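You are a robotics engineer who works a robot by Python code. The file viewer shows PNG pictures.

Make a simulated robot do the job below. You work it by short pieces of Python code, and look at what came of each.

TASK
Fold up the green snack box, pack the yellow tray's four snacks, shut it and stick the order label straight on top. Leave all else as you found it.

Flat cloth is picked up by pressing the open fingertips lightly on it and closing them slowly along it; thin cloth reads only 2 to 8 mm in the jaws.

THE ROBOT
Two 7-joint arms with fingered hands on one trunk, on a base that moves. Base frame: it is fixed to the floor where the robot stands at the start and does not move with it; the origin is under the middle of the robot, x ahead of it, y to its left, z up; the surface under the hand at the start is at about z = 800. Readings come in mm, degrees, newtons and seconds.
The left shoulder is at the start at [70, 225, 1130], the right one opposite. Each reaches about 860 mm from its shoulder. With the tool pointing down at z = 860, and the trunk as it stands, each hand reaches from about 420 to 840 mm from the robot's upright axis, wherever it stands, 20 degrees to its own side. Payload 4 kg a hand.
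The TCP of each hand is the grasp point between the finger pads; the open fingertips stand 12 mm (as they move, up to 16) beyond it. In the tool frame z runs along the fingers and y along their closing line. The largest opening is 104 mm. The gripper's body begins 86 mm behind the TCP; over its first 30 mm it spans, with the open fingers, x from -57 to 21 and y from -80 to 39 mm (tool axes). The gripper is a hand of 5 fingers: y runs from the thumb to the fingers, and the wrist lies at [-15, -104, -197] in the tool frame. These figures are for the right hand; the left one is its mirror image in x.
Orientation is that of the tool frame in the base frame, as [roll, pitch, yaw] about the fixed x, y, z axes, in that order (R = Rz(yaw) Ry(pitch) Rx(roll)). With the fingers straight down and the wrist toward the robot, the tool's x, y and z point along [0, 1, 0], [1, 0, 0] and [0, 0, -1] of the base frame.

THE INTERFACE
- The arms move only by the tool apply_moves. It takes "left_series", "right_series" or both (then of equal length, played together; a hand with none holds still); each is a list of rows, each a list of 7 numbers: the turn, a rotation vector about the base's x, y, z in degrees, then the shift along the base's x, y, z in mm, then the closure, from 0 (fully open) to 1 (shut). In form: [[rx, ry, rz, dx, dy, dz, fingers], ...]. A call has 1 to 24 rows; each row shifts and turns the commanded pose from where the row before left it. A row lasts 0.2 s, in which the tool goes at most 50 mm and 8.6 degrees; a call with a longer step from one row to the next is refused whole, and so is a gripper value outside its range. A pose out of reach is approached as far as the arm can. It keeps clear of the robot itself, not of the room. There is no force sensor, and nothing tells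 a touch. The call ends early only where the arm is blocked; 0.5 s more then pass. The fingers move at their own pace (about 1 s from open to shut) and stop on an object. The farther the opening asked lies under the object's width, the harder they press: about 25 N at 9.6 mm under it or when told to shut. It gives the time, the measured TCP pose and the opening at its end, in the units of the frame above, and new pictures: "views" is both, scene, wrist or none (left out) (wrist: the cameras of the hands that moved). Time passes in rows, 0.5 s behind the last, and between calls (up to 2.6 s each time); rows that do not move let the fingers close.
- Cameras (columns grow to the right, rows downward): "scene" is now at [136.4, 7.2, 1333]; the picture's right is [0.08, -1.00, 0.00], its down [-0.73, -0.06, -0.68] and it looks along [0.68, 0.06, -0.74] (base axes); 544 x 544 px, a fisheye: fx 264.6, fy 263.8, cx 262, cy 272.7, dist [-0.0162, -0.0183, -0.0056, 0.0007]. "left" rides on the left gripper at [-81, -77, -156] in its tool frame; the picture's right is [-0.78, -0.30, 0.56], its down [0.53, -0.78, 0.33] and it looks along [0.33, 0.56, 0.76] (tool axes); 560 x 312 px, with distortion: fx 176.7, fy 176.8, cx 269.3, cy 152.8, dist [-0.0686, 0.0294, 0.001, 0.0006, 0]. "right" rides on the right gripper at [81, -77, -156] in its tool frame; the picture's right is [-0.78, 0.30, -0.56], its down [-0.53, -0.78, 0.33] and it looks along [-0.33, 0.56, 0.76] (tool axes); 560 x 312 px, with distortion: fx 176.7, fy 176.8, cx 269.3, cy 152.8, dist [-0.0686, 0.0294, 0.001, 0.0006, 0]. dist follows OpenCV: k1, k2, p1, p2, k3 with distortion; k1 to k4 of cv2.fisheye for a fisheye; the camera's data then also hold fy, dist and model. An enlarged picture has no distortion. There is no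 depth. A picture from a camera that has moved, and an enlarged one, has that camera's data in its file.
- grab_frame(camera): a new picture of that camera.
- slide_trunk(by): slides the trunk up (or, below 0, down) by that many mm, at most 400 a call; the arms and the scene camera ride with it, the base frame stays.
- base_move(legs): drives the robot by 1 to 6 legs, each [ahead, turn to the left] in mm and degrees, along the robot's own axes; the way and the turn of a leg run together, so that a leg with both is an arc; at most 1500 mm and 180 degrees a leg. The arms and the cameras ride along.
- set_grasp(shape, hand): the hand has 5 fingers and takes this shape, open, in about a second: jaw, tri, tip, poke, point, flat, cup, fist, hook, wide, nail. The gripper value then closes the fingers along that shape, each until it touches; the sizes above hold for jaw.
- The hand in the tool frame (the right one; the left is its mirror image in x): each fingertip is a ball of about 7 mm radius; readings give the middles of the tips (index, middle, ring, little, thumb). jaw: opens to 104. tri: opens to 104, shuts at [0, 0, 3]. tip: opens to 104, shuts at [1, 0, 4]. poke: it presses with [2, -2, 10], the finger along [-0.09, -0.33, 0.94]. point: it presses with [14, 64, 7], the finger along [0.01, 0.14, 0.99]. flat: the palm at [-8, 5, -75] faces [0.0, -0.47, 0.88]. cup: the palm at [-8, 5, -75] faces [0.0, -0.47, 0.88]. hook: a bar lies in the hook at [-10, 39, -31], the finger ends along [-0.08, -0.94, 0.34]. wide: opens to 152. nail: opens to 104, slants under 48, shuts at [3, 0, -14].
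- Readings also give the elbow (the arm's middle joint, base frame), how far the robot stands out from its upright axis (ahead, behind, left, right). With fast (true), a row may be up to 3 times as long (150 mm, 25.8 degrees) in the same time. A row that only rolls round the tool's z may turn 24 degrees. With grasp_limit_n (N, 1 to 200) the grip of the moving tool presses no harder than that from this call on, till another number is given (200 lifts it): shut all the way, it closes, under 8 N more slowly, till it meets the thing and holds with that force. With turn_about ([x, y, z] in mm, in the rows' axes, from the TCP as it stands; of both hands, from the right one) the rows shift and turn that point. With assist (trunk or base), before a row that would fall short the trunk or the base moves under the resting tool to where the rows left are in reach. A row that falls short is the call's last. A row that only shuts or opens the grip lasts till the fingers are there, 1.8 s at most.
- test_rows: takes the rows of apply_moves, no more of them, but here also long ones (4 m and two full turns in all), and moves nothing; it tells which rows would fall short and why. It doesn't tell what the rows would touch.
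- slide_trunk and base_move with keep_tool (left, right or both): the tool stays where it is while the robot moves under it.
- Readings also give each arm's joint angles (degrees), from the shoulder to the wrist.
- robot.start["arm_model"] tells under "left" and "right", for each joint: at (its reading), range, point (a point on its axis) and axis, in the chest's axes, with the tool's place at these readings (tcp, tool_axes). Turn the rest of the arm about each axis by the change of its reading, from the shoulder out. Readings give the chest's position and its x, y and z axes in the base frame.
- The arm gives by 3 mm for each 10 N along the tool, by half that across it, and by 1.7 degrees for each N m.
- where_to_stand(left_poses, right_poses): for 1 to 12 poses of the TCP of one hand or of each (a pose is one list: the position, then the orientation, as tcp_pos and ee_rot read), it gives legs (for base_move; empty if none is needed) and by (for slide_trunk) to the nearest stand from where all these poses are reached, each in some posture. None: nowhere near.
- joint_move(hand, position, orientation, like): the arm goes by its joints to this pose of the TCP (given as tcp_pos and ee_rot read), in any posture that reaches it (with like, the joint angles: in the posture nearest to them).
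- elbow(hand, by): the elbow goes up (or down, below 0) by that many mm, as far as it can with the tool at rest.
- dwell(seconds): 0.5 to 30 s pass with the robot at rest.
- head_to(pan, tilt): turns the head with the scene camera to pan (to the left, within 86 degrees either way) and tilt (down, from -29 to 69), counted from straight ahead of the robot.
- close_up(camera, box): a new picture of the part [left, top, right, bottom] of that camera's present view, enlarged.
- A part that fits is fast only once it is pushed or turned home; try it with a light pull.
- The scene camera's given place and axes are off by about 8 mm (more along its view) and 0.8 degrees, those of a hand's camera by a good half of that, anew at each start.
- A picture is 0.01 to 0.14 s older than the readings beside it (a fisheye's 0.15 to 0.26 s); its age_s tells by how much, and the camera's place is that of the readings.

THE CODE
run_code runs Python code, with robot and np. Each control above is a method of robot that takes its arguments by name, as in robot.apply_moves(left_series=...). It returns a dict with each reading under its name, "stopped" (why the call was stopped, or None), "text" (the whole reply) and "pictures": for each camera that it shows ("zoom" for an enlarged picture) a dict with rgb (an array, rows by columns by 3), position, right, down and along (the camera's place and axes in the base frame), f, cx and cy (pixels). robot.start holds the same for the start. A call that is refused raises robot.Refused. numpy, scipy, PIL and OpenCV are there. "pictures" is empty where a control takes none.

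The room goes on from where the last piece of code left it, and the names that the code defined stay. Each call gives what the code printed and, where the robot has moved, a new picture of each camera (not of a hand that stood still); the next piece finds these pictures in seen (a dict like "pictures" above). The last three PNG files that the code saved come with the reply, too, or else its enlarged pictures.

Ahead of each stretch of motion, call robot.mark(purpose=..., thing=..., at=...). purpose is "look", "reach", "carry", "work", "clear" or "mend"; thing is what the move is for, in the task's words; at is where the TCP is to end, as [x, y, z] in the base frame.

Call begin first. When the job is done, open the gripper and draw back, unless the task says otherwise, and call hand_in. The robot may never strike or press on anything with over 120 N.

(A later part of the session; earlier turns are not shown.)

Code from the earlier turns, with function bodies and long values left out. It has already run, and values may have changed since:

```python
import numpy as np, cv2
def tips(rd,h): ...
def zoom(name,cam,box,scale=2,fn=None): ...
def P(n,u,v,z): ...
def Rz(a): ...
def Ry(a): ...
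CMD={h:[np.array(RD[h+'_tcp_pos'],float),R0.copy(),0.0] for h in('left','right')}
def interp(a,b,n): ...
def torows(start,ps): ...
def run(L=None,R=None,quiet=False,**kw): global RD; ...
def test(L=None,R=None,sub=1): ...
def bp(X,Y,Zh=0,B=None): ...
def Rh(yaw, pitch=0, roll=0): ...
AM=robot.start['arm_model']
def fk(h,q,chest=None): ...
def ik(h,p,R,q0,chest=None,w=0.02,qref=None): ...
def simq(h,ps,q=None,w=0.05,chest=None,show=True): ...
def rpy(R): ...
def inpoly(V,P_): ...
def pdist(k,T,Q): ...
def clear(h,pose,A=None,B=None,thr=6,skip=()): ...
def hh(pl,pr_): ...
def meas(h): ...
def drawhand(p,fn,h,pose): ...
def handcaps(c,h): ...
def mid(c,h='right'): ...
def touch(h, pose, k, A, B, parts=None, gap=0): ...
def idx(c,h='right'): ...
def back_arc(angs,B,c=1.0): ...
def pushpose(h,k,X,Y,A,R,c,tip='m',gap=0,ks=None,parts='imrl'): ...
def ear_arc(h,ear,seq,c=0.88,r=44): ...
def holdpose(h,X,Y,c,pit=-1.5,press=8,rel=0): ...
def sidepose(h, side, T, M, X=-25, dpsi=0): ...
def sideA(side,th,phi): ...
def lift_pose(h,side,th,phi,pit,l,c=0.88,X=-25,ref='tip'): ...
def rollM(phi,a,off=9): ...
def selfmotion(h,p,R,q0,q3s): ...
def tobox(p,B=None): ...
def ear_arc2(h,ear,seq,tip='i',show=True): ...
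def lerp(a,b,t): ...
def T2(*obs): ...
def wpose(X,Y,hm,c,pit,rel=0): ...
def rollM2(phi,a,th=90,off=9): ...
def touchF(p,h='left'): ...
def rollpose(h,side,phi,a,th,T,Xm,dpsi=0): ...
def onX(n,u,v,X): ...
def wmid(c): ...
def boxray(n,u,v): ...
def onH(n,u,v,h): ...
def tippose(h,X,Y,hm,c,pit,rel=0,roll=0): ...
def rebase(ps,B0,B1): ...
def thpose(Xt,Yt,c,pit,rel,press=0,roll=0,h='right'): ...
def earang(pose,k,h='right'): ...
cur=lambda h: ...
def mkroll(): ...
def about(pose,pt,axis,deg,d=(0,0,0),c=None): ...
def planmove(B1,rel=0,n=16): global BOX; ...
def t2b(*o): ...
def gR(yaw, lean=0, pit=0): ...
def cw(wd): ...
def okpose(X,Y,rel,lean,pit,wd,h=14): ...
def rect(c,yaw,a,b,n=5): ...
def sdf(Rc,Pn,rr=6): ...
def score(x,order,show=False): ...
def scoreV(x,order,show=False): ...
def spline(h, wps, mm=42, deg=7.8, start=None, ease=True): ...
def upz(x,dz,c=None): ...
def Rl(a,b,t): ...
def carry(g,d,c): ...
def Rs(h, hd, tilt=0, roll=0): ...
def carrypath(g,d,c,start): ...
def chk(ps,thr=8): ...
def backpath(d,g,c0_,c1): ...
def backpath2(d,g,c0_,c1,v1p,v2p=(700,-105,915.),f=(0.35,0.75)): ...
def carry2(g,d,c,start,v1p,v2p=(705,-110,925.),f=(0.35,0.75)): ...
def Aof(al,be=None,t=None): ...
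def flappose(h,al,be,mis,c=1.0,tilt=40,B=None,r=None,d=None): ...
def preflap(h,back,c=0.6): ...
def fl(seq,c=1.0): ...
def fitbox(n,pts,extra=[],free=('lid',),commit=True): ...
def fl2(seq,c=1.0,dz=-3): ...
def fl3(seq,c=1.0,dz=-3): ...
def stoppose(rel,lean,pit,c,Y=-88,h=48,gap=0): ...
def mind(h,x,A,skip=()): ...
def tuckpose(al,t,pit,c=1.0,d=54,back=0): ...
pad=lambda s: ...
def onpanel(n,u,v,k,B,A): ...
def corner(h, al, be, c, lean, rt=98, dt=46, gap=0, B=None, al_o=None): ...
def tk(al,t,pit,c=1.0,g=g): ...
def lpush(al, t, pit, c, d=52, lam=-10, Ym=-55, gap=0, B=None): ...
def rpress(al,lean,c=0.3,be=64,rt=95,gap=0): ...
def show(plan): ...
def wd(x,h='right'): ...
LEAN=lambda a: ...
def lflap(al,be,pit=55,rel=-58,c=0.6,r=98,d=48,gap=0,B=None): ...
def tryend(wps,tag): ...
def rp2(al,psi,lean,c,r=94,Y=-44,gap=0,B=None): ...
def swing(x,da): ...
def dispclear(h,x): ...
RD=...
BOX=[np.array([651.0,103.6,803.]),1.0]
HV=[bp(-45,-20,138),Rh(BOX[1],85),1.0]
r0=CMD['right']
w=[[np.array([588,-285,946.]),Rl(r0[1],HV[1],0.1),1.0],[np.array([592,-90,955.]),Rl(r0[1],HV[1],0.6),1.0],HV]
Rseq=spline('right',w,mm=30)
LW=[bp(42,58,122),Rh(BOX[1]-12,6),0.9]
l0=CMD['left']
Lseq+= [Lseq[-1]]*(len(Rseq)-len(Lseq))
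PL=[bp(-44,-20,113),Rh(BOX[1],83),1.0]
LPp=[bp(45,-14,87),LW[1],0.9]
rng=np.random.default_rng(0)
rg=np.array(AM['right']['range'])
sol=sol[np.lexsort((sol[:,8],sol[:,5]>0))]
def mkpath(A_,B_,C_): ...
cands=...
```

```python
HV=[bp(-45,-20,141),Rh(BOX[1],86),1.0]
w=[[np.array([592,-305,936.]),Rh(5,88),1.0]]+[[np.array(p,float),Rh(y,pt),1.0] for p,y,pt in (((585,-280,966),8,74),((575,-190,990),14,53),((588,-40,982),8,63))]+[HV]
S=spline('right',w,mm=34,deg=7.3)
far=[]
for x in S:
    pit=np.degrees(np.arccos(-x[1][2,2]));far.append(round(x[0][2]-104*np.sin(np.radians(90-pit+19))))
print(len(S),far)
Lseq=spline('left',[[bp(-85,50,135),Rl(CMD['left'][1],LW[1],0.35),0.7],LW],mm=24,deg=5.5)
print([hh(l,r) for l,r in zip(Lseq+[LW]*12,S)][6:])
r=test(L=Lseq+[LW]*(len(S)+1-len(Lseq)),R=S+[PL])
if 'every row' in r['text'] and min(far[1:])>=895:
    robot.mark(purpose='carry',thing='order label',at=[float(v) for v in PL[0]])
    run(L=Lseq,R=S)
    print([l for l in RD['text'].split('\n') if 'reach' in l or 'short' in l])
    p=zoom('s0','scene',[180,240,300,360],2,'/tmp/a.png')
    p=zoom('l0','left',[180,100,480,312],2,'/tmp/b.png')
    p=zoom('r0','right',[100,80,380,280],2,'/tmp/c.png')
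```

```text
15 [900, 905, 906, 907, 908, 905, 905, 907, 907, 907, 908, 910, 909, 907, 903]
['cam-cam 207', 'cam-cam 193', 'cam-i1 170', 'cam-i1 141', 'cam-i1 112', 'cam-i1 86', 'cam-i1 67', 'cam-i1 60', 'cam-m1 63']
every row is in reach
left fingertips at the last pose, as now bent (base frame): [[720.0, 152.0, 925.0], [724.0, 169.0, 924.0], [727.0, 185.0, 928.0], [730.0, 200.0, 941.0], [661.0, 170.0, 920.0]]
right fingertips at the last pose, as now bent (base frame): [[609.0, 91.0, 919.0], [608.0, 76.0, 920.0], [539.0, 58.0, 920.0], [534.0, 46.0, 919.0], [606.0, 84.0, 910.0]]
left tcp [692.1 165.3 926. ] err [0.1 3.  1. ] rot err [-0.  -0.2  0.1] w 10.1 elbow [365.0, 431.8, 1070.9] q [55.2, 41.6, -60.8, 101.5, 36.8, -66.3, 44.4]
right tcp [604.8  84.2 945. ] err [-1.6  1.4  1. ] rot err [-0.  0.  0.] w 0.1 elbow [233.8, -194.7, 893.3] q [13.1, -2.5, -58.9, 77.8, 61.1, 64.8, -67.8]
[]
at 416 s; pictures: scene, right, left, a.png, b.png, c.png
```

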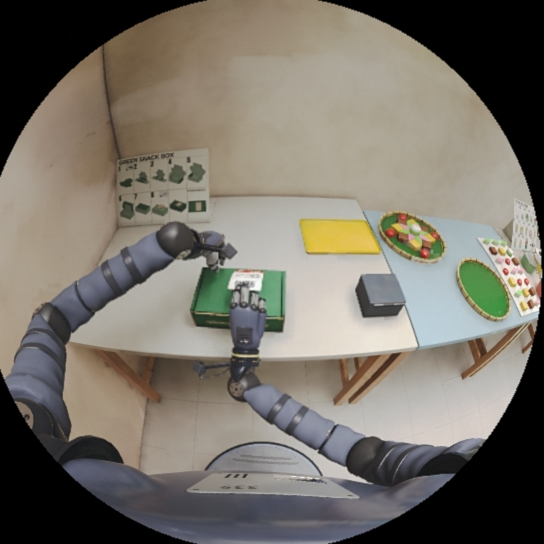

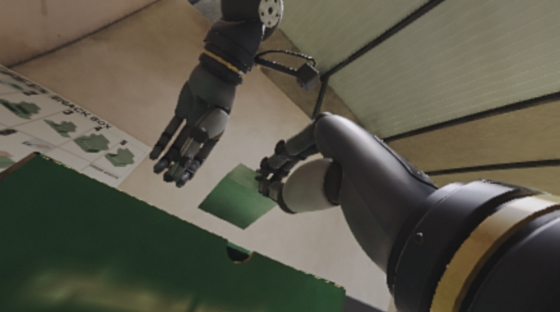

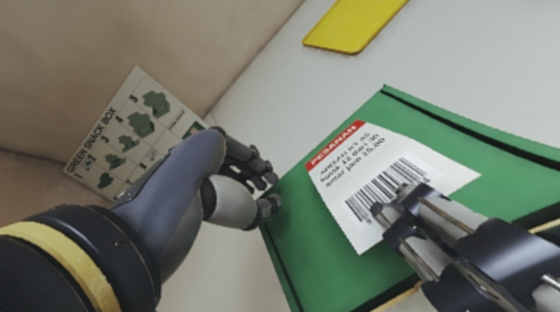

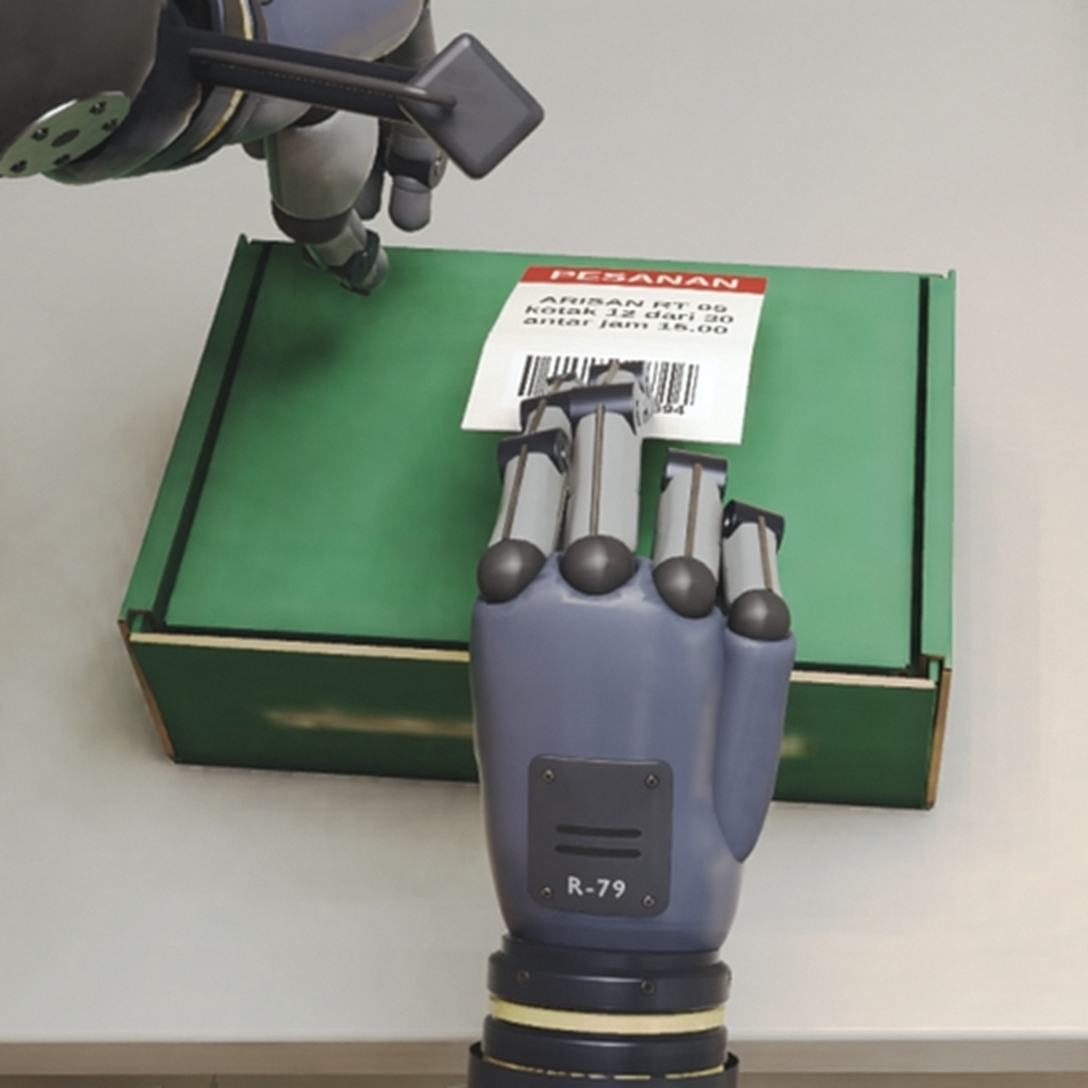

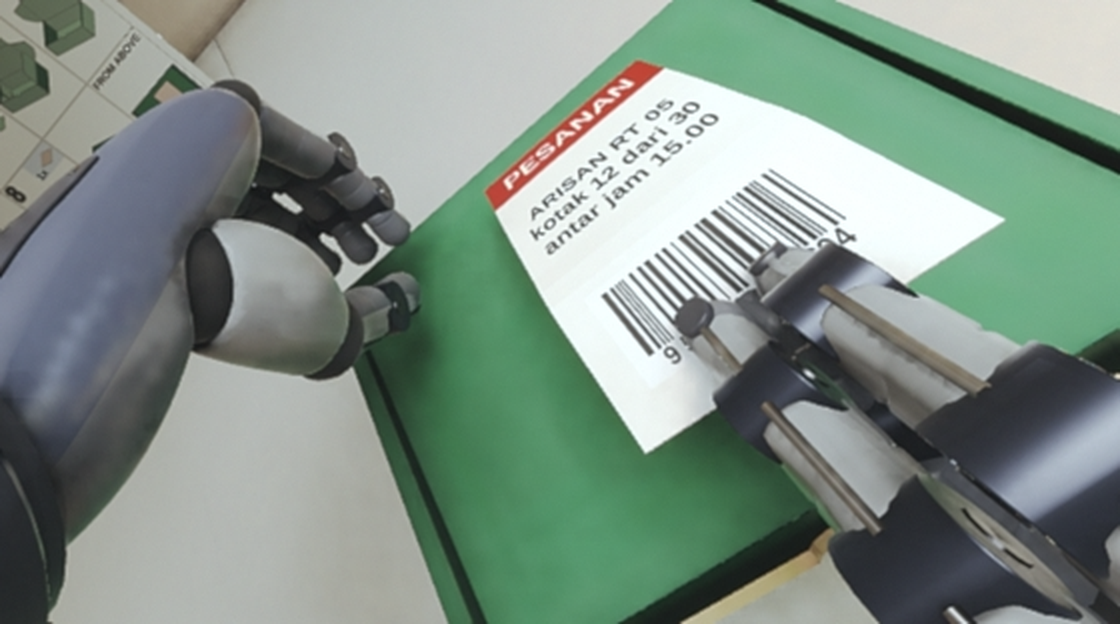

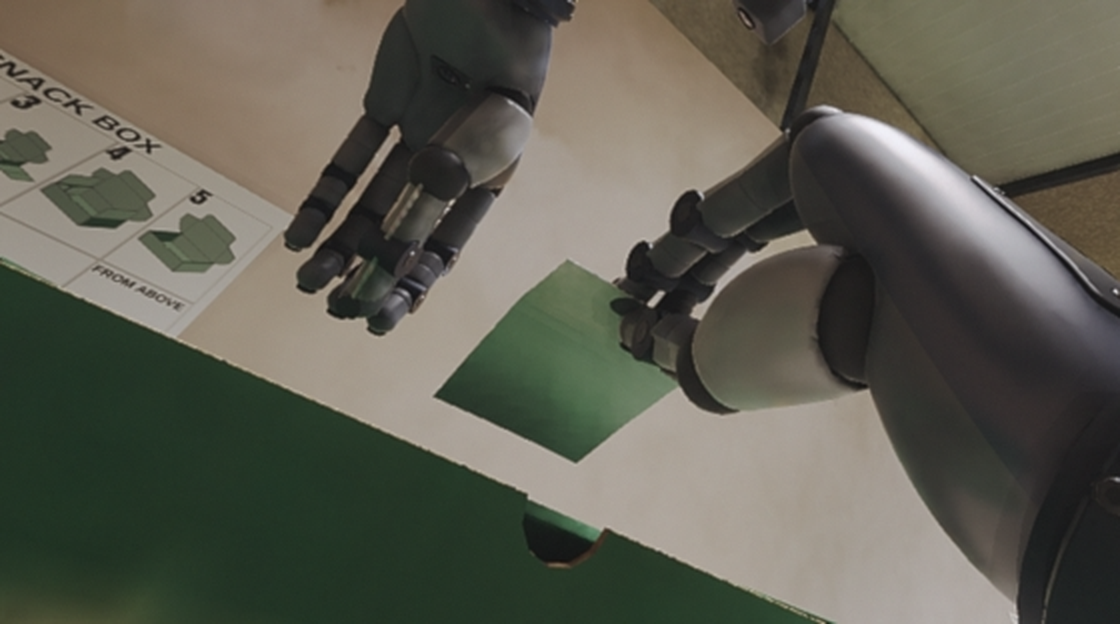

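```python
p=zoom('l1','left',[240,60,560,312],2,'/tmp/a.png')
C={'TL':T2(('s0',527,266),('l0',484,192),('r0',435,397)),'TR':T2(('s0',768,278),('l0',639,60),('r0',576,463)),'BL':T2(('s0',461,429),('l0',645,454),('r0',568,260)),'BR':T2(('s0',741,443),('l0',1005,219))}
for k,v in C.items(): print(k,v[0].round(1),v[1],tobox(v[0]).round(1))
def yawof(l,r): d=l-r;return np.degrees(np.arctan2(-d[0],d[1]))
print('far edge yaw',yawof(C['TL'][0],C['TR'][0]),'near',yawof(C['BL'][0],C['BR'][0]))
d=(C['TL'][0]+C['TR'][0]-C['BL'][0]-C['BR'][0])/2;print('long',np.degrees(np.arctan2(d[1],d[0])),d)
L4={'bl':P('s0',271,243,882),'br':P('s0',921,274,882),'fl':P('s0',166,625,877),'fr':P('s0',909,667,877)}
for k,v in L4.items(): print(k,v.round(1),tobox(v).round(1))
print('lid yaw',yawof(L4['bl'],L4['br']),yawof(L4['fl'],L4['fr']))
d=(L4['bl']+L4['br']-L4['fl']-L4['fr'])/2;print('lid long',np.degrees(np.arctan2(d[1],d[0])),d)
zt=(C['TL'][0][2]+C['TR'][0][2])/2;zb=(C['BL'][0][2]+C['BR'][0][2])/2
print('scene only',yawof(P('s0',527,266,zt),P('s0',768,278,zt)),yawof(P('s0',461,429,zb),P('s0',741,443,zb)))
```

```text
TL [702.3 121.1 902.8] [1.5, 1.4, 0.9] [51.6 16.6 99.8]
TR [702.8  45.4 902.8] [1.1, 0.9, 0.6] [ 50.8 -59.1  99.8]
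BL [599.7 121.3 945.2] [0.8, 1.0, 0.7] [-51.   18.6 142.2]
BR [600.7  44.9 944.3] [0.3, 0.3] [-51.3 -57.8 141.3]
far edge yaw 0.3344371490916406 near 0.7733289215295097
long 0.08415116914006664 [102.3687805    0.15035067 -41.94801377]
bl [724.  212.8 882. ] [ 74.9 107.9  79. ]
br [726.6  -3.3 882. ] [  73.7 -108.2   79. ]
fl [574.5 210.1 877. ] [-74.6 107.9  74. ]
fr [577.   -4.4 877. ] [ -75.8 -106.7   74. ]
lid yaw 0.6857243162471873 0.6668357140978304
lid long 0.7218863440717413 [149.50454514   1.88375133   5.        ]
scene only 0.5402797426359928 0.8006338369162967
at 416 s; pictures: a.png
```

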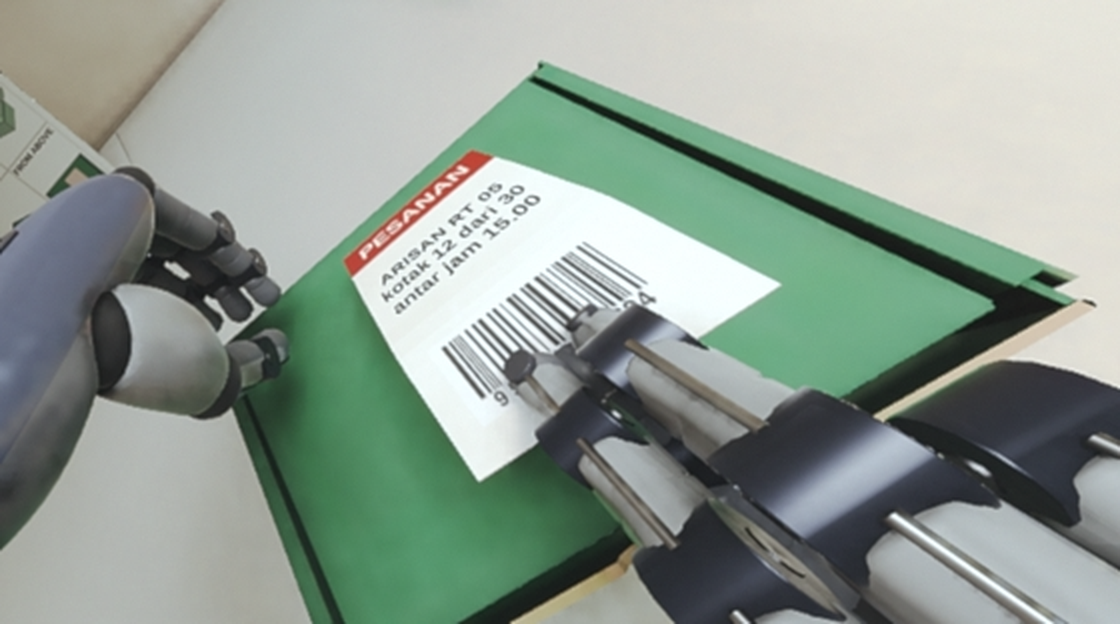

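```python
BOX=[np.array([651.0,103.7,803.]),0.7];bx=Rz(BOX[1])[:,0]
r0=CMD['right'];R1=Rz(0.3)@r0[1]
t1=[r0[0]+bx*4.6+[0,0.2,-21.3],R1,1.0]
t2=[t1[0]-bx*5.5+[0,0,-9.5],Rz(1.3)@Ry(8)@Rz(-1.3)@R1,1.0]
print(tobox(t2[0]).round(1),np.degrees(np.arccos(-t2[1][2,2])),clear('right',t1,thr=14),'/',clear('right',t2,thr=14))
seq=[lerp(r0,t1,0.45),lerp(r0,t1,0.8),t1]+interp(t1,t2,3)
robot.mark(purpose='carry',thing='order label',at=[float(v) for v in t2[0]])
run(R=seq)
p=zoom('s0','scene',[180,240,300,360],2,'/tmp/a.png')
p=zoom('l0','left',[240,60,560,312],2,'/tmp/b.png')
p=zoom('r0','right',[150,120,330,260],2,'/tmp/c.png')
```

```text
[-45.8 -20.1 110.2] 78.00000000000001 F:t1(out)8 | lid:t1(out)13 | tuck:t1(out)13 / F:t1(in)5 | lid:t1(out)9,t2(out)11 | tuck:t1(out)10,t2(in)12
left tcp [691.8 165.1 926.4] err [-0.2  2.8  1.4] rot err [-0.  -0.2  0.2] w 10.1 elbow [365.0, 431.8, 1070.9] q [55.3, 41.6, -60.8, 101.5, 36.9, -66.3, 44.4]
right tcp [604.3  84.2 913.3] err [-1.2  1.2  0.1] rot err [-0.4 -0.2  0.3] w 0.1 elbow [230.4, -202.5, 891.3] q [12.6, -1.2, -60.6, 79.1, 69.8, 62.9, -72.0]
at 418 s; pictures: scene, right, a.png, b.png, c.png
```

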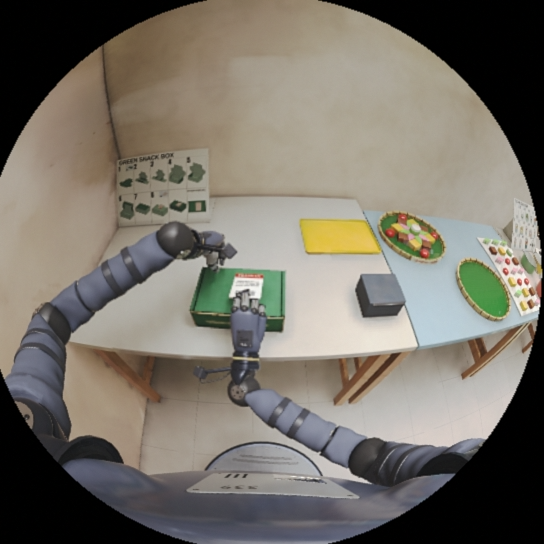

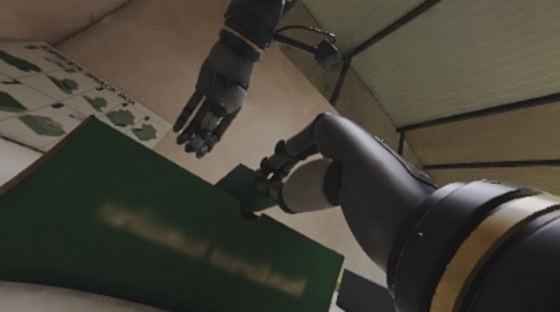

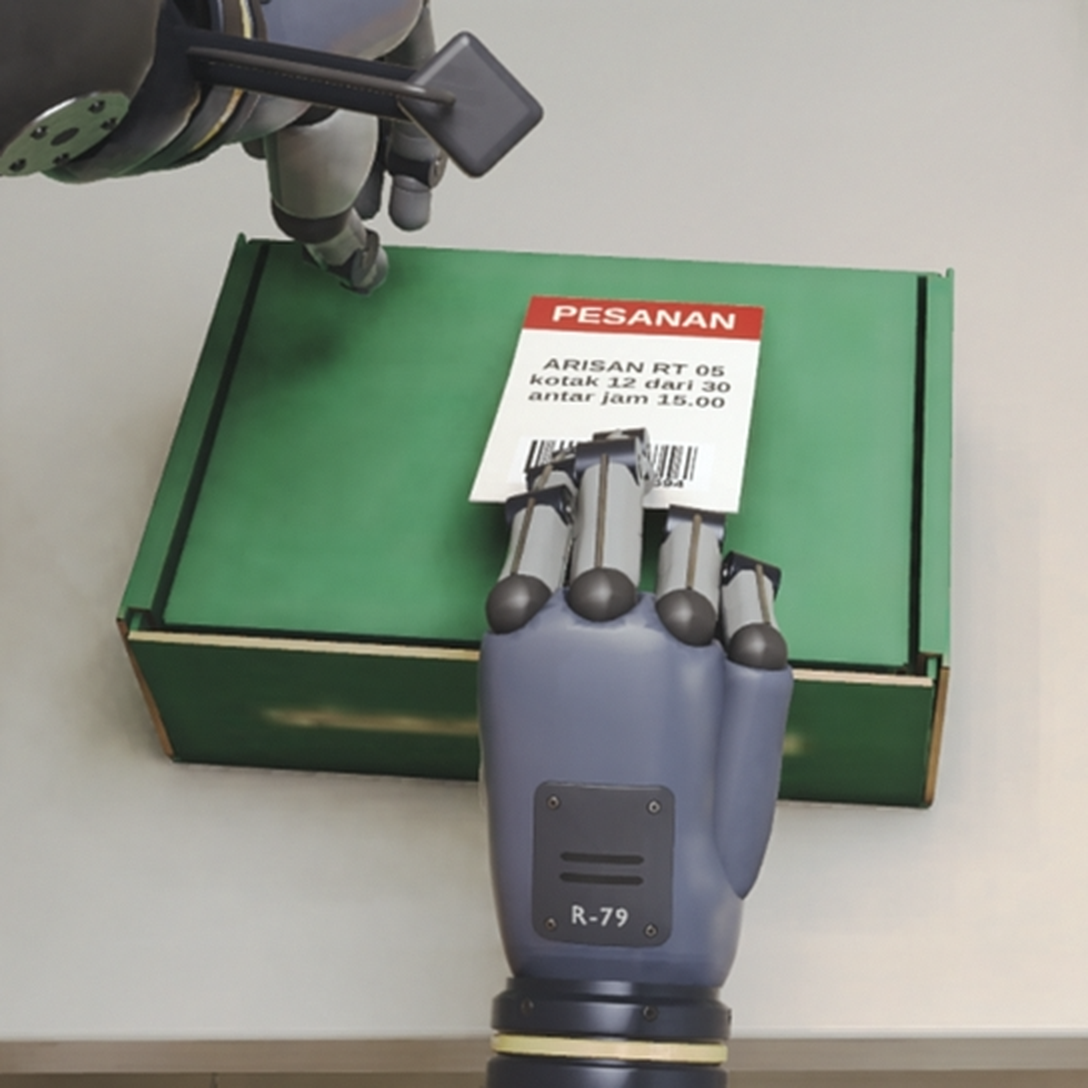

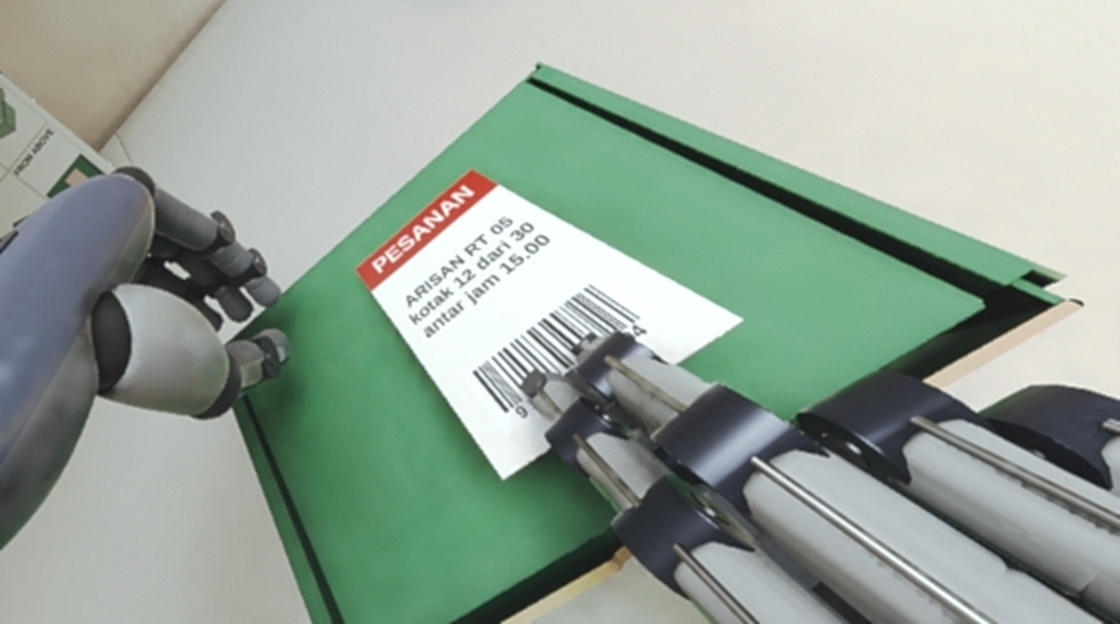

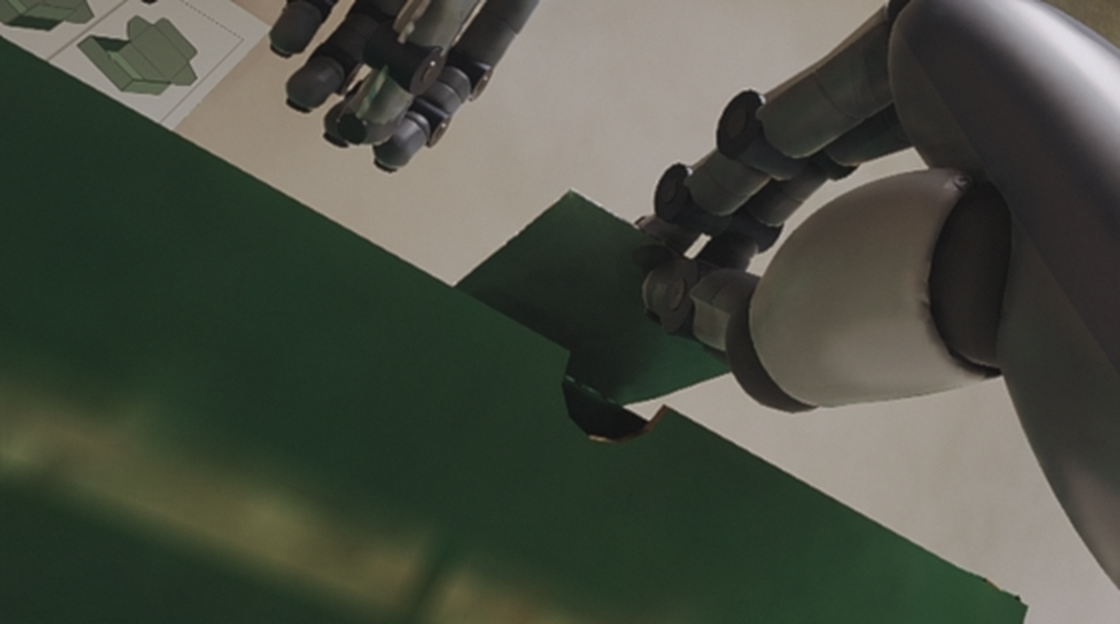

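```python
C={'TL':T2(('s0',532,296),('l0',355,268)),'TR':T2(('s0',763,306),('l0',474,169)),'BL':T2(('s0',469,499),('l0',502,478),('r0',571,190)),'BR':T2(('s0',738,513),('l0',745,321))}
for k,v in C.items(): print(k,v[0].round(1),v[1],tobox(v[0]).round(1))
print('far edge yaw',yawof(C['TL'][0],C['TR'][0]),'near',yawof(C['BL'][0],C['BR'][0]))
d=(C['TL'][0]+C['TR'][0]-C['BL'][0]-C['BR'][0])/2;print('long',np.degrees(np.arctan2(d[1],d[0])),d,np.linalg.norm(d))
L4={'br':T2(('s0',918,273),('l0',528,80)),'fr':T2(('s0',908,665),('l0',982,300))}
for k,v in L4.items(): print(k,v[0].round(1),v[1],tobox(v[0]).round(1))
print(yawof(P('s0',270,241,882),P('s0',918,273,882)),yawof(P('s0',165,623,877),P('s0',908,665,877)),yawof(P('s0',532,296,882),P('s0',763,306,882)))
print(RD['left_fingertips'],tips(RD,'left').round(1))
```

```text
TL [714.4 123.2 873.7] [1.0, 1.0] [63.6 18.8 70.7]
TR [706.5  46.5 884.5] [0.8, 0.8] [ 54.8 -57.8  81.5]
BL [600.1 121.8 913. ] [1.0, 1.0, 0.5] [-50.7  18.7 110. ]
BR [600.7  45.3 912.8] [0.8, 0.8] [-51.  -57.8 109.8]
far edge yaw -5.886600535462753 near 0.44701482495291206
long 0.687066368164964 [110.01530495   1.3193195  -33.81212783] 115.10155479420888
br [726.   -2.7 883.4] [0.6, 0.6] [  73.7 -107.3   80.4]
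fr [580.3  -5.2 873.6] [1.1, 1.1] [ -72.  -108.    70.6]
0.5390235722009272 0.6558763769903542 1.0832501055658306
[[-6.4, 12.3, 4.2], [10.6, 12.9, 4.2], [27.3, 13.3, -0.8], [42.3, 15.5, -11.6], [-0.2, -13.5, 3.5]] [[703.1 156.4 923.6]
 [706.8 173.  923.6]
 [709.8 189.5 928.6]
 [713.6 204.  939.6]
 [679.  167.3 921.5]]
at 418 s; pictures: none, as the robot has not moved
```

```python
def zl(X): return 881.9+(X-74)*0.042
RLp=Rh(BOX[1],-6)@Ry(-3)
ftip=np.array([2.1,12.6,4.2])
def lp(X,Y,dz,R=RLp,c=0.9):
    p=bp(X,Y-2.5,0);p[2]=zl(X)+7-1.2+dz
    return [p-R@ftip,R,c]
for t in RD['left_fingertips']: print((RLp@(np.array(t)-ftip)).round(1))
a=lp(45,-20,16);b=lp(45,-20,4);c_=lp(45,-20,-2.5)
Lseq=spline('left',[[lp(45,5,29)[0],Rl(CMD['left'][1],RLp,0.75),0.9],a],mm=28,deg=6)+[lp(45,-20,9),b,lp(45,-20,0),c_]
print([hh(x,CMD['right']) for x in Lseq])
r=test(L=Lseq)
if 'every row' in r['text']:
    robot.mark(purpose='work',thing='order label',at=[float(v) for v in c_[0]])
    run(L=Lseq)
    print(RD['left_fingertips'],tips(RD,'left').round(1))
    p=zoom('s0','scene',[180,240,300,360],2,'/tmp/a.png')
    p=zoom('l0','left',[200,100,460,312],2,'/tmp/b.png')
```

```text
[-0.1 -8.5  0.5]
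[ 0.1  8.5 -0.5]
[ 0.8 25.4  3.6]
[ 3.8 41.  13.3]
[-25.8  -2.6   3.5]
['t1-i3 61', 't1-i3 46', 't1-i3 37', 't1-m3 35', 't1-m3 34', 't1-m3 33', 't1-m3 32', 't1-m3 32']
every row is in reach
left fingertips at the last pose, as now bent (base frame): [[695.0, 75.0, 886.0], [696.0, 92.0, 885.0], [696.0, 109.0, 888.0], [699.0, 124.0, 899.0], [670.0, 81.0, 889.0]]
left tcp [682.9  80.8 894.1] err [-1.3  1.1  4.5] rot err [-0.1 -0.4  0. ] w 10.4 elbow [410.5, 347.2, 1049.8] q [57.0, 24.7, -62.4, 90.3, 35.4, -80.8, 56.7]
right tcp [604.4  84.2 913.3] err [-1.1  1.2  0.1] rot err [-0.4 -0.2  0.2] w 0.1 elbow [229.5, -200.0, 889.8] q [12.7, -1.2, -60.6, 79.0, 69.8, 63.0, -71.9]
[[-6.4, 10.6, 3.7], [11.4, 11.6, 3.5], [27.3, 13.3, -0.8], [42.3, 15.5, -11.6], [-0.2, -13.5, 3.5]] [[693.2  74.3 889.7]
 [693.9  92.1 888.9]
 [695.7 108.3 892.1]
 [698.7 123.9 901.8]
 [669.1  80.2 891.9]]
at 419 s; pictures: scene, left, a.png, b.png
```

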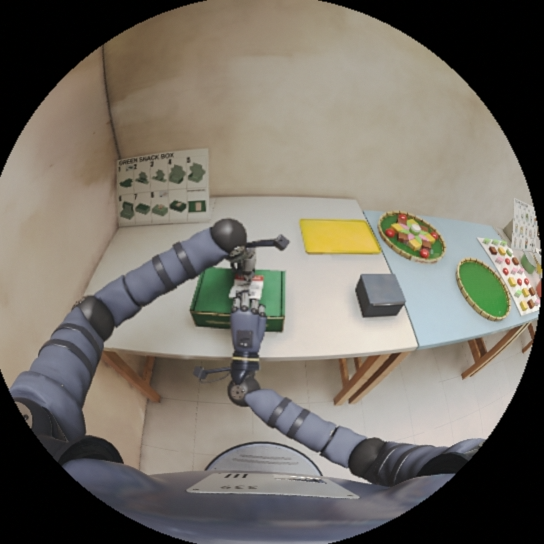

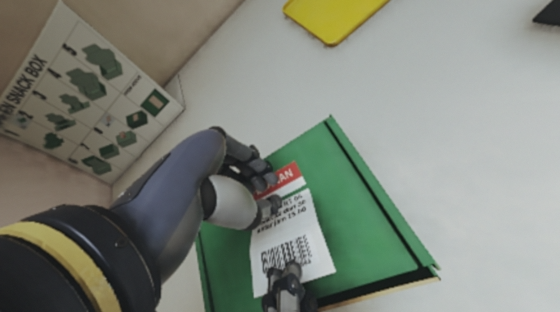

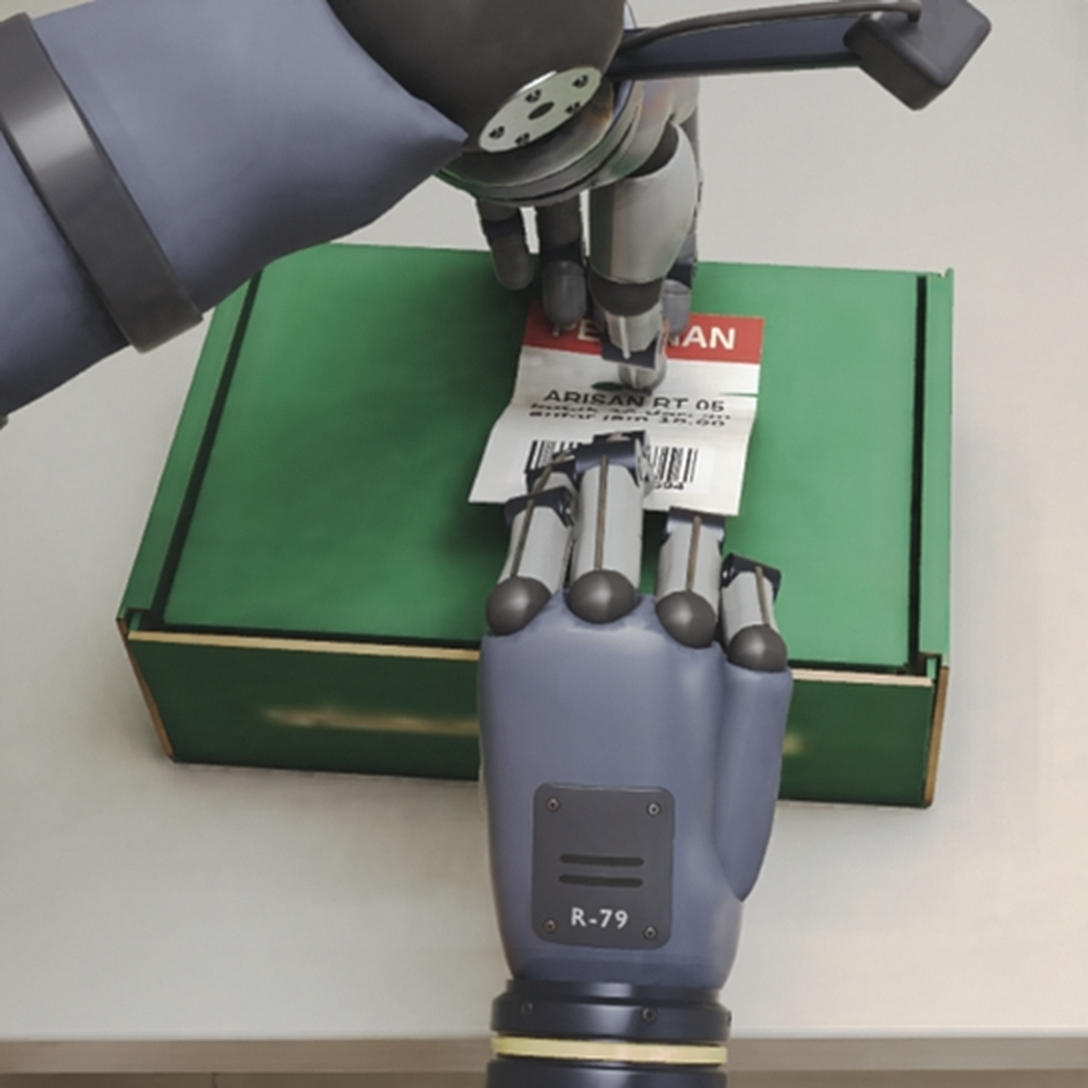

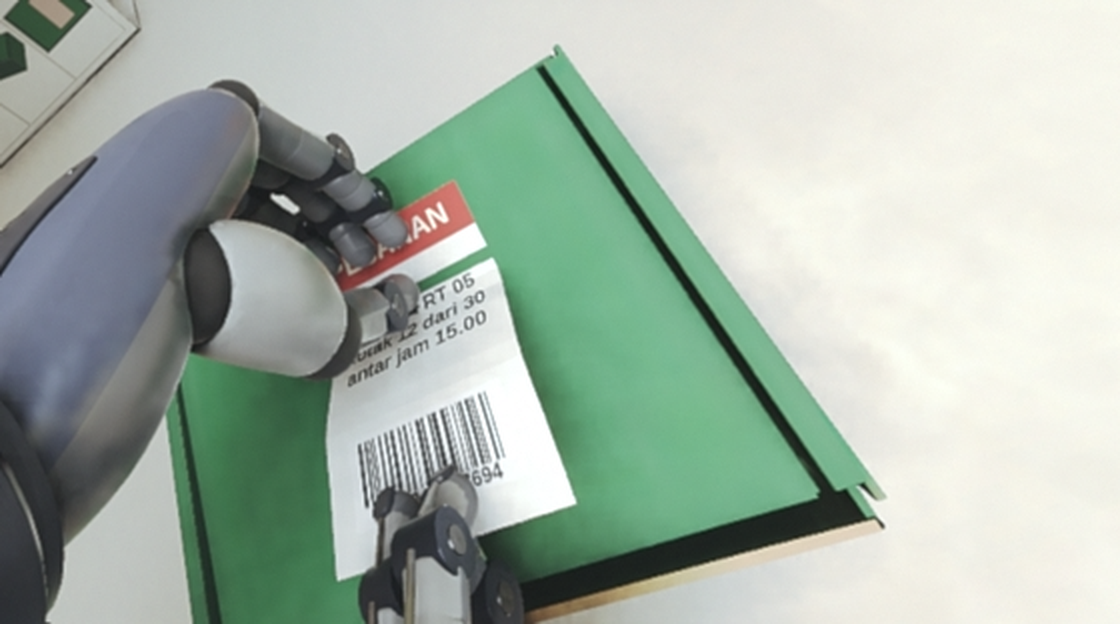

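```python
p=zoom('l1','left',[260,150,330,215],2,'/tmp/a.png')
p=zoom('s1','scene',[226,268,268,302],2,'/tmp/b.png')
for n,uv in[('s0',(528,309)),('s0',(763,319)),('l0',(455,180)),('l0',(486,245)),('l0',(494,258)),('l0',(536,68)),('l0',(817,497))]: print(n,uv,tobox(P(n,*uv,881.5)).round(1))
```

```text
s0 (528, 309) [50.3 18.8 78.5]
s0 (763, 319) [ 50.9 -57.5  78.5]
l0 (455, 180) [ 53.2 -59.3  78.5]
l0 (486, 245) [ 24.7 -58.8  78.5]
l0 (494, 258) [ 19.1 -59.4  78.5]
l0 (536, 68) [  76.3 -107.8   78.5]
l0 (817, 497) [ -70.5 -106.    78.5]
at 419 s; pictures: a.png, b.png
```

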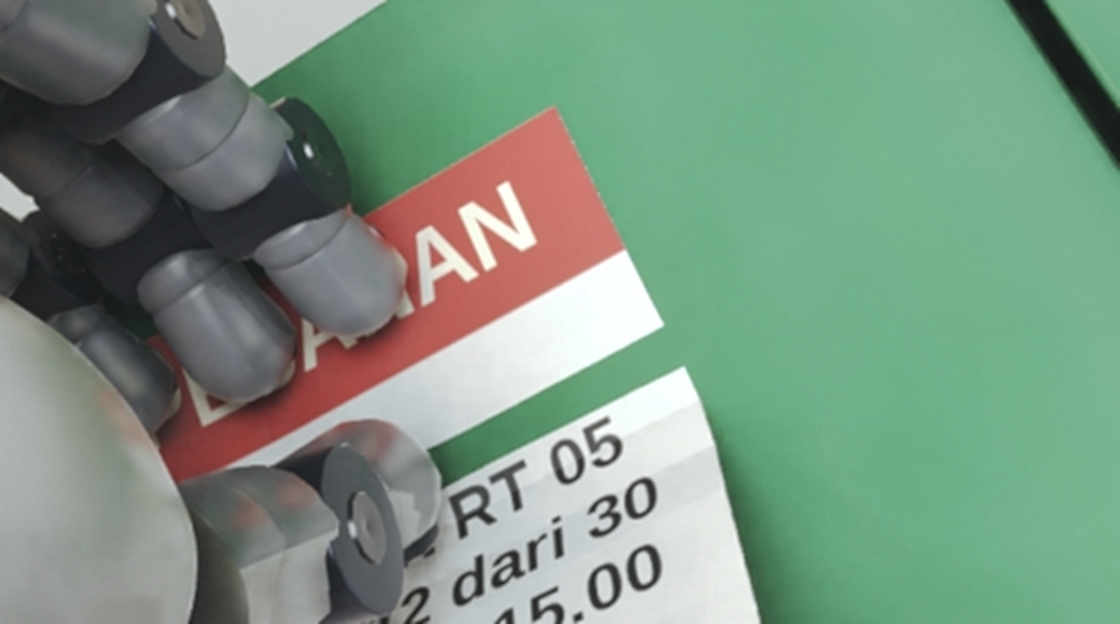

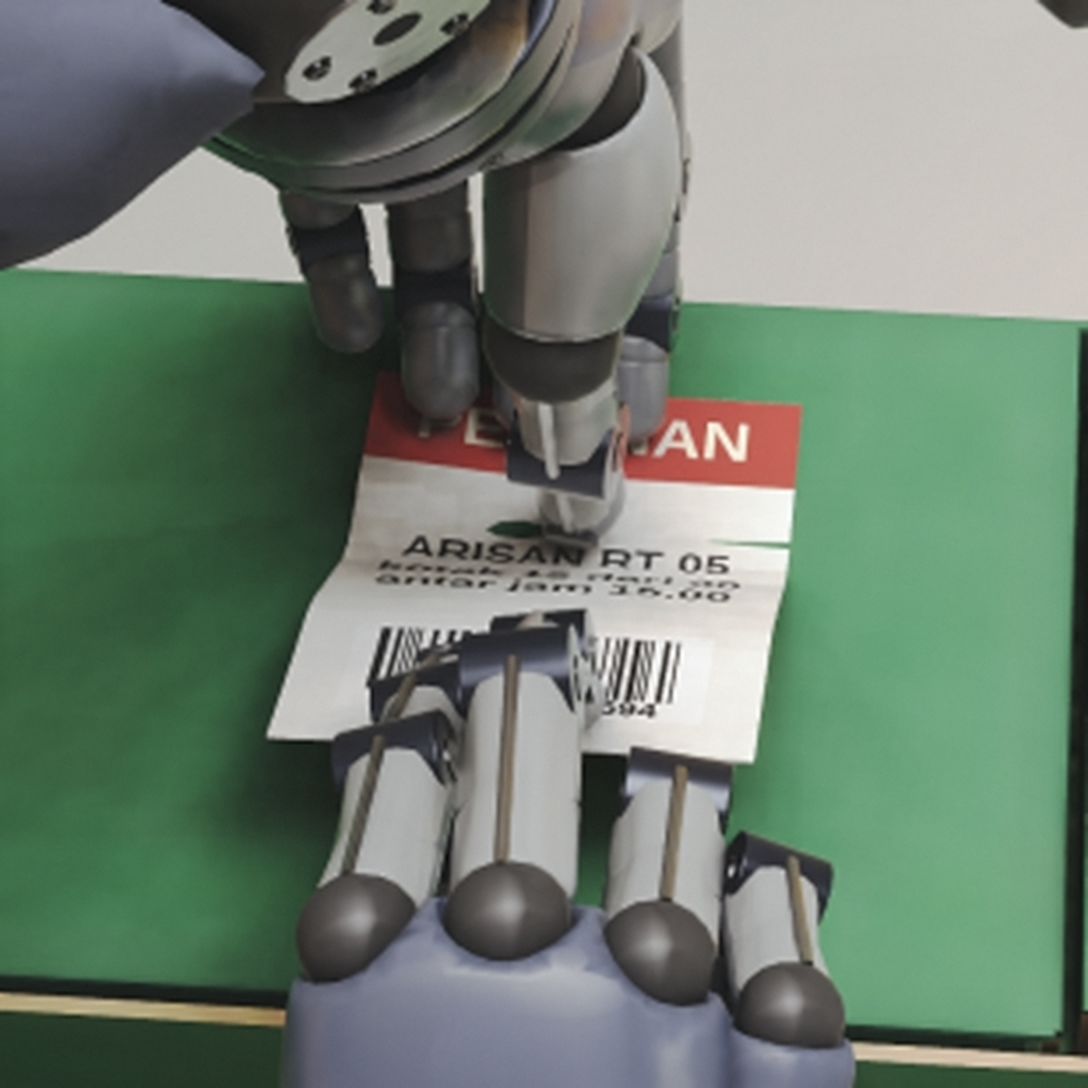

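```python
r0=CMD['right'];by=Rz(BOX[1])[:,1]
seq=[[r0[0]+bx*a+by*b+[0,0,u],r0[1],c] for a,b,u,c in[(0,0,2,0.88),(-6,0,3,0.87),(-18,0,4,0.87),(-36,0,7,0.86),(-60,-10,12,0.83),(-80,-40,18,0.8)]]
print([clear('right',x,thr=6) for x in seq])
r=test(R=seq)
if 'every row' in r['text']:
    robot.mark(purpose='clear',thing='order label',at=[float(v) for v in seq[-1][0]])
    run(R=seq)
    p=zoom('s0','scene',[180,240,300,360],2,'/tmp/a.png')
    p=zoom('l0','left',[200,100,460,312],2,'/tmp/b.png')
```

```text
['F:t1(out)4', 'F:t1(out)4', 'F:t1(out)6', '', '', '']
every row is in reach
right fingertips at the last pose, as now bent (base frame): [[528.0, 53.0, 933.0], [527.0, 36.0, 934.0], [459.0, 17.0, 941.0], [454.0, 5.0, 940.0], [524.0, 44.0, 926.0]]
left tcp [683.8  81.9 893.6] err [-0.4  2.2  4. ] rot err [-0.  -0.3  0. ] w 10.5 elbow [410.5, 347.2, 1049.8] q [57.0, 24.7, -62.4, 90.5, 35.4, -80.9, 56.7]
right tcp [522.3  43.  931. ] err [-3.7  1.  -0.2] rot err [-0.4 -0.3  0.1] w 26.3 elbow [169.7, -257.0, 881.4] q [2.1, 8.6, -63.2, 98.4, 68.4, 64.0, -79.3]
at 422 s; pictures: scene, right, a.png, b.png
```

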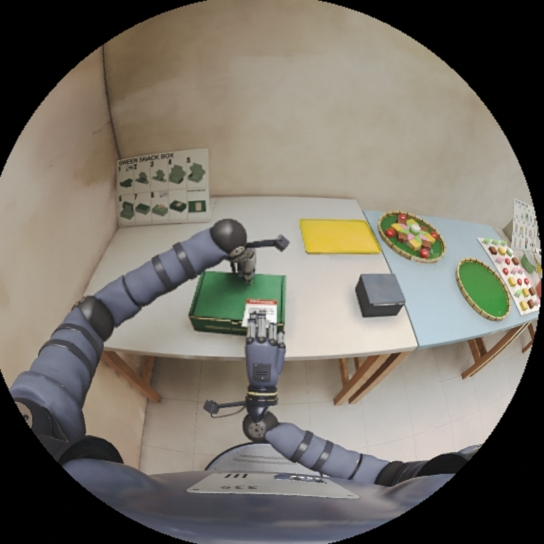

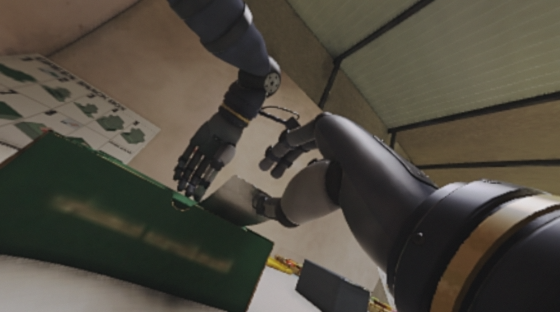

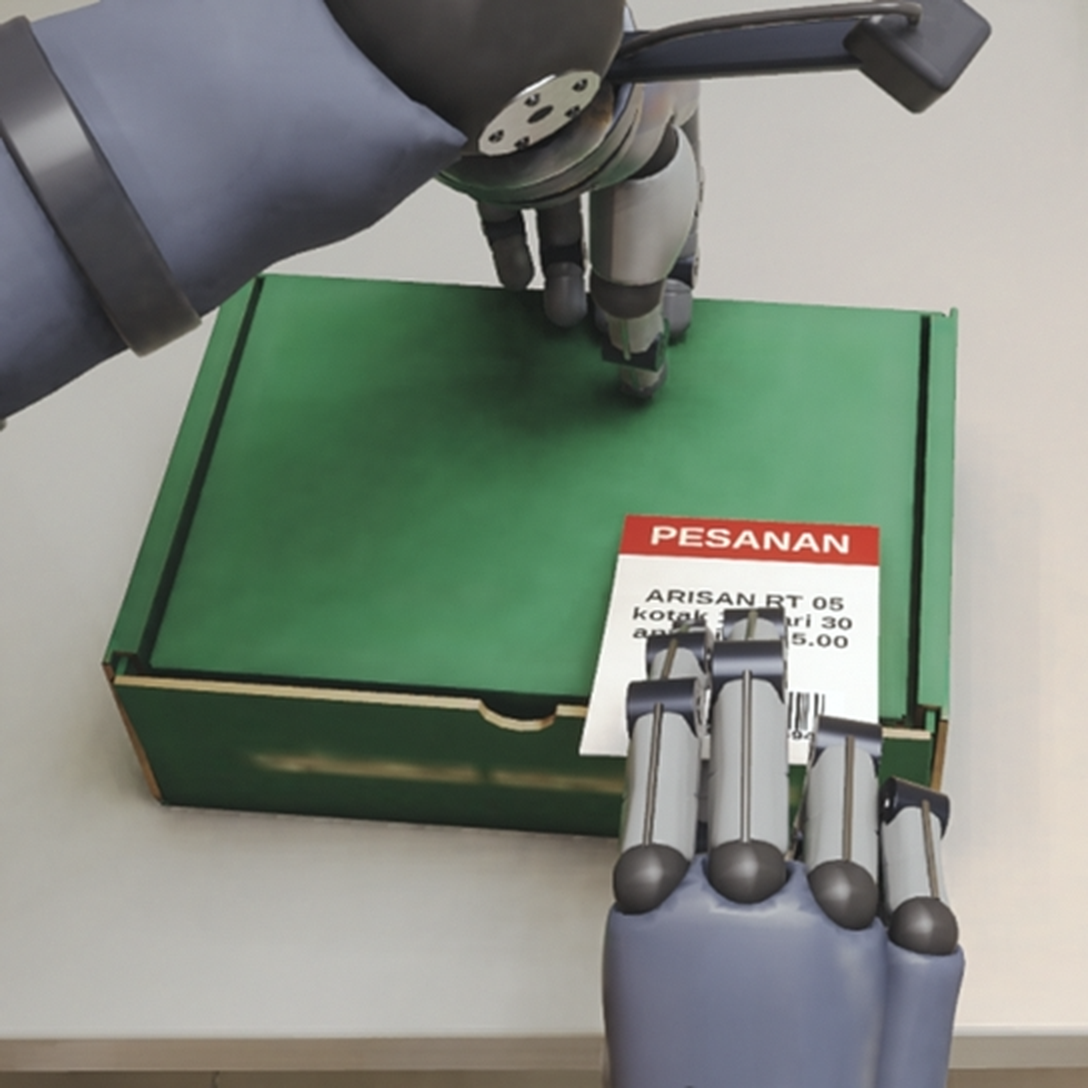

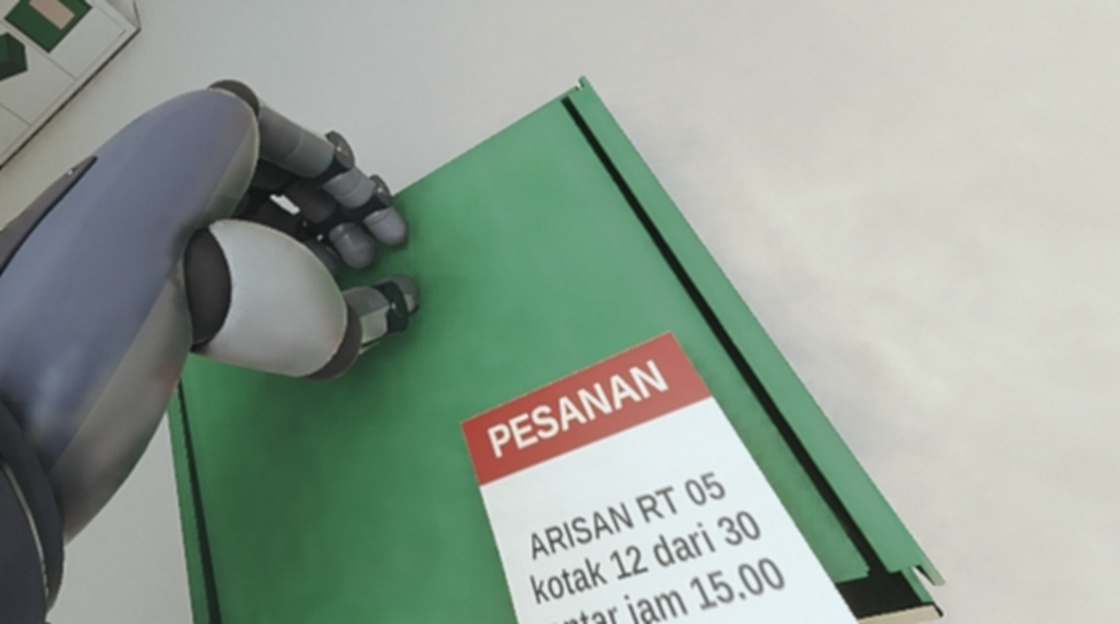

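```python
p=zoom('r0','right',[185,140,315,240],2,'/tmp/a.png')
p=zoom('l1','left',[260,190,420,312],2,'/tmp/b.png')
p=zoom('s1','scene',[238,290,292,344],2,'/tmp/c.png')
print(RD['right_fingertips'],tips(RD,'right').round(1),RD['left_fingertips'],tips(RD,'left').round(1))
```

```text
[[8.7, 17.0, 4.5], [-7.8, 16.6, 4.0], [-24.7, -6.3, -57.5], [-37.3, -8.5, -63.1], [0.2, -23.7, 1.2]] [[529.9  52.  946.7]
 [529.8  35.5 946.5]
 [465.3  16.9 936.7]
 [459.7   4.2 935.7]
 [518.7  42.9 907.5]] [[-5.7, 12.6, 3.8], [11.4, 11.6, 3.5], [27.3, 13.3, -0.8], [42.3, 15.5, -11.6], [-0.2, -13.5, 3.5]] [[696.1  76.2 888.9]
 [694.8  93.2 888.4]
 [696.6 109.4 891.6]
 [699.6 124.9 901.4]
 [670.   81.3 891.5]]
at 422 s; pictures: a.png, b.png, c.png
```

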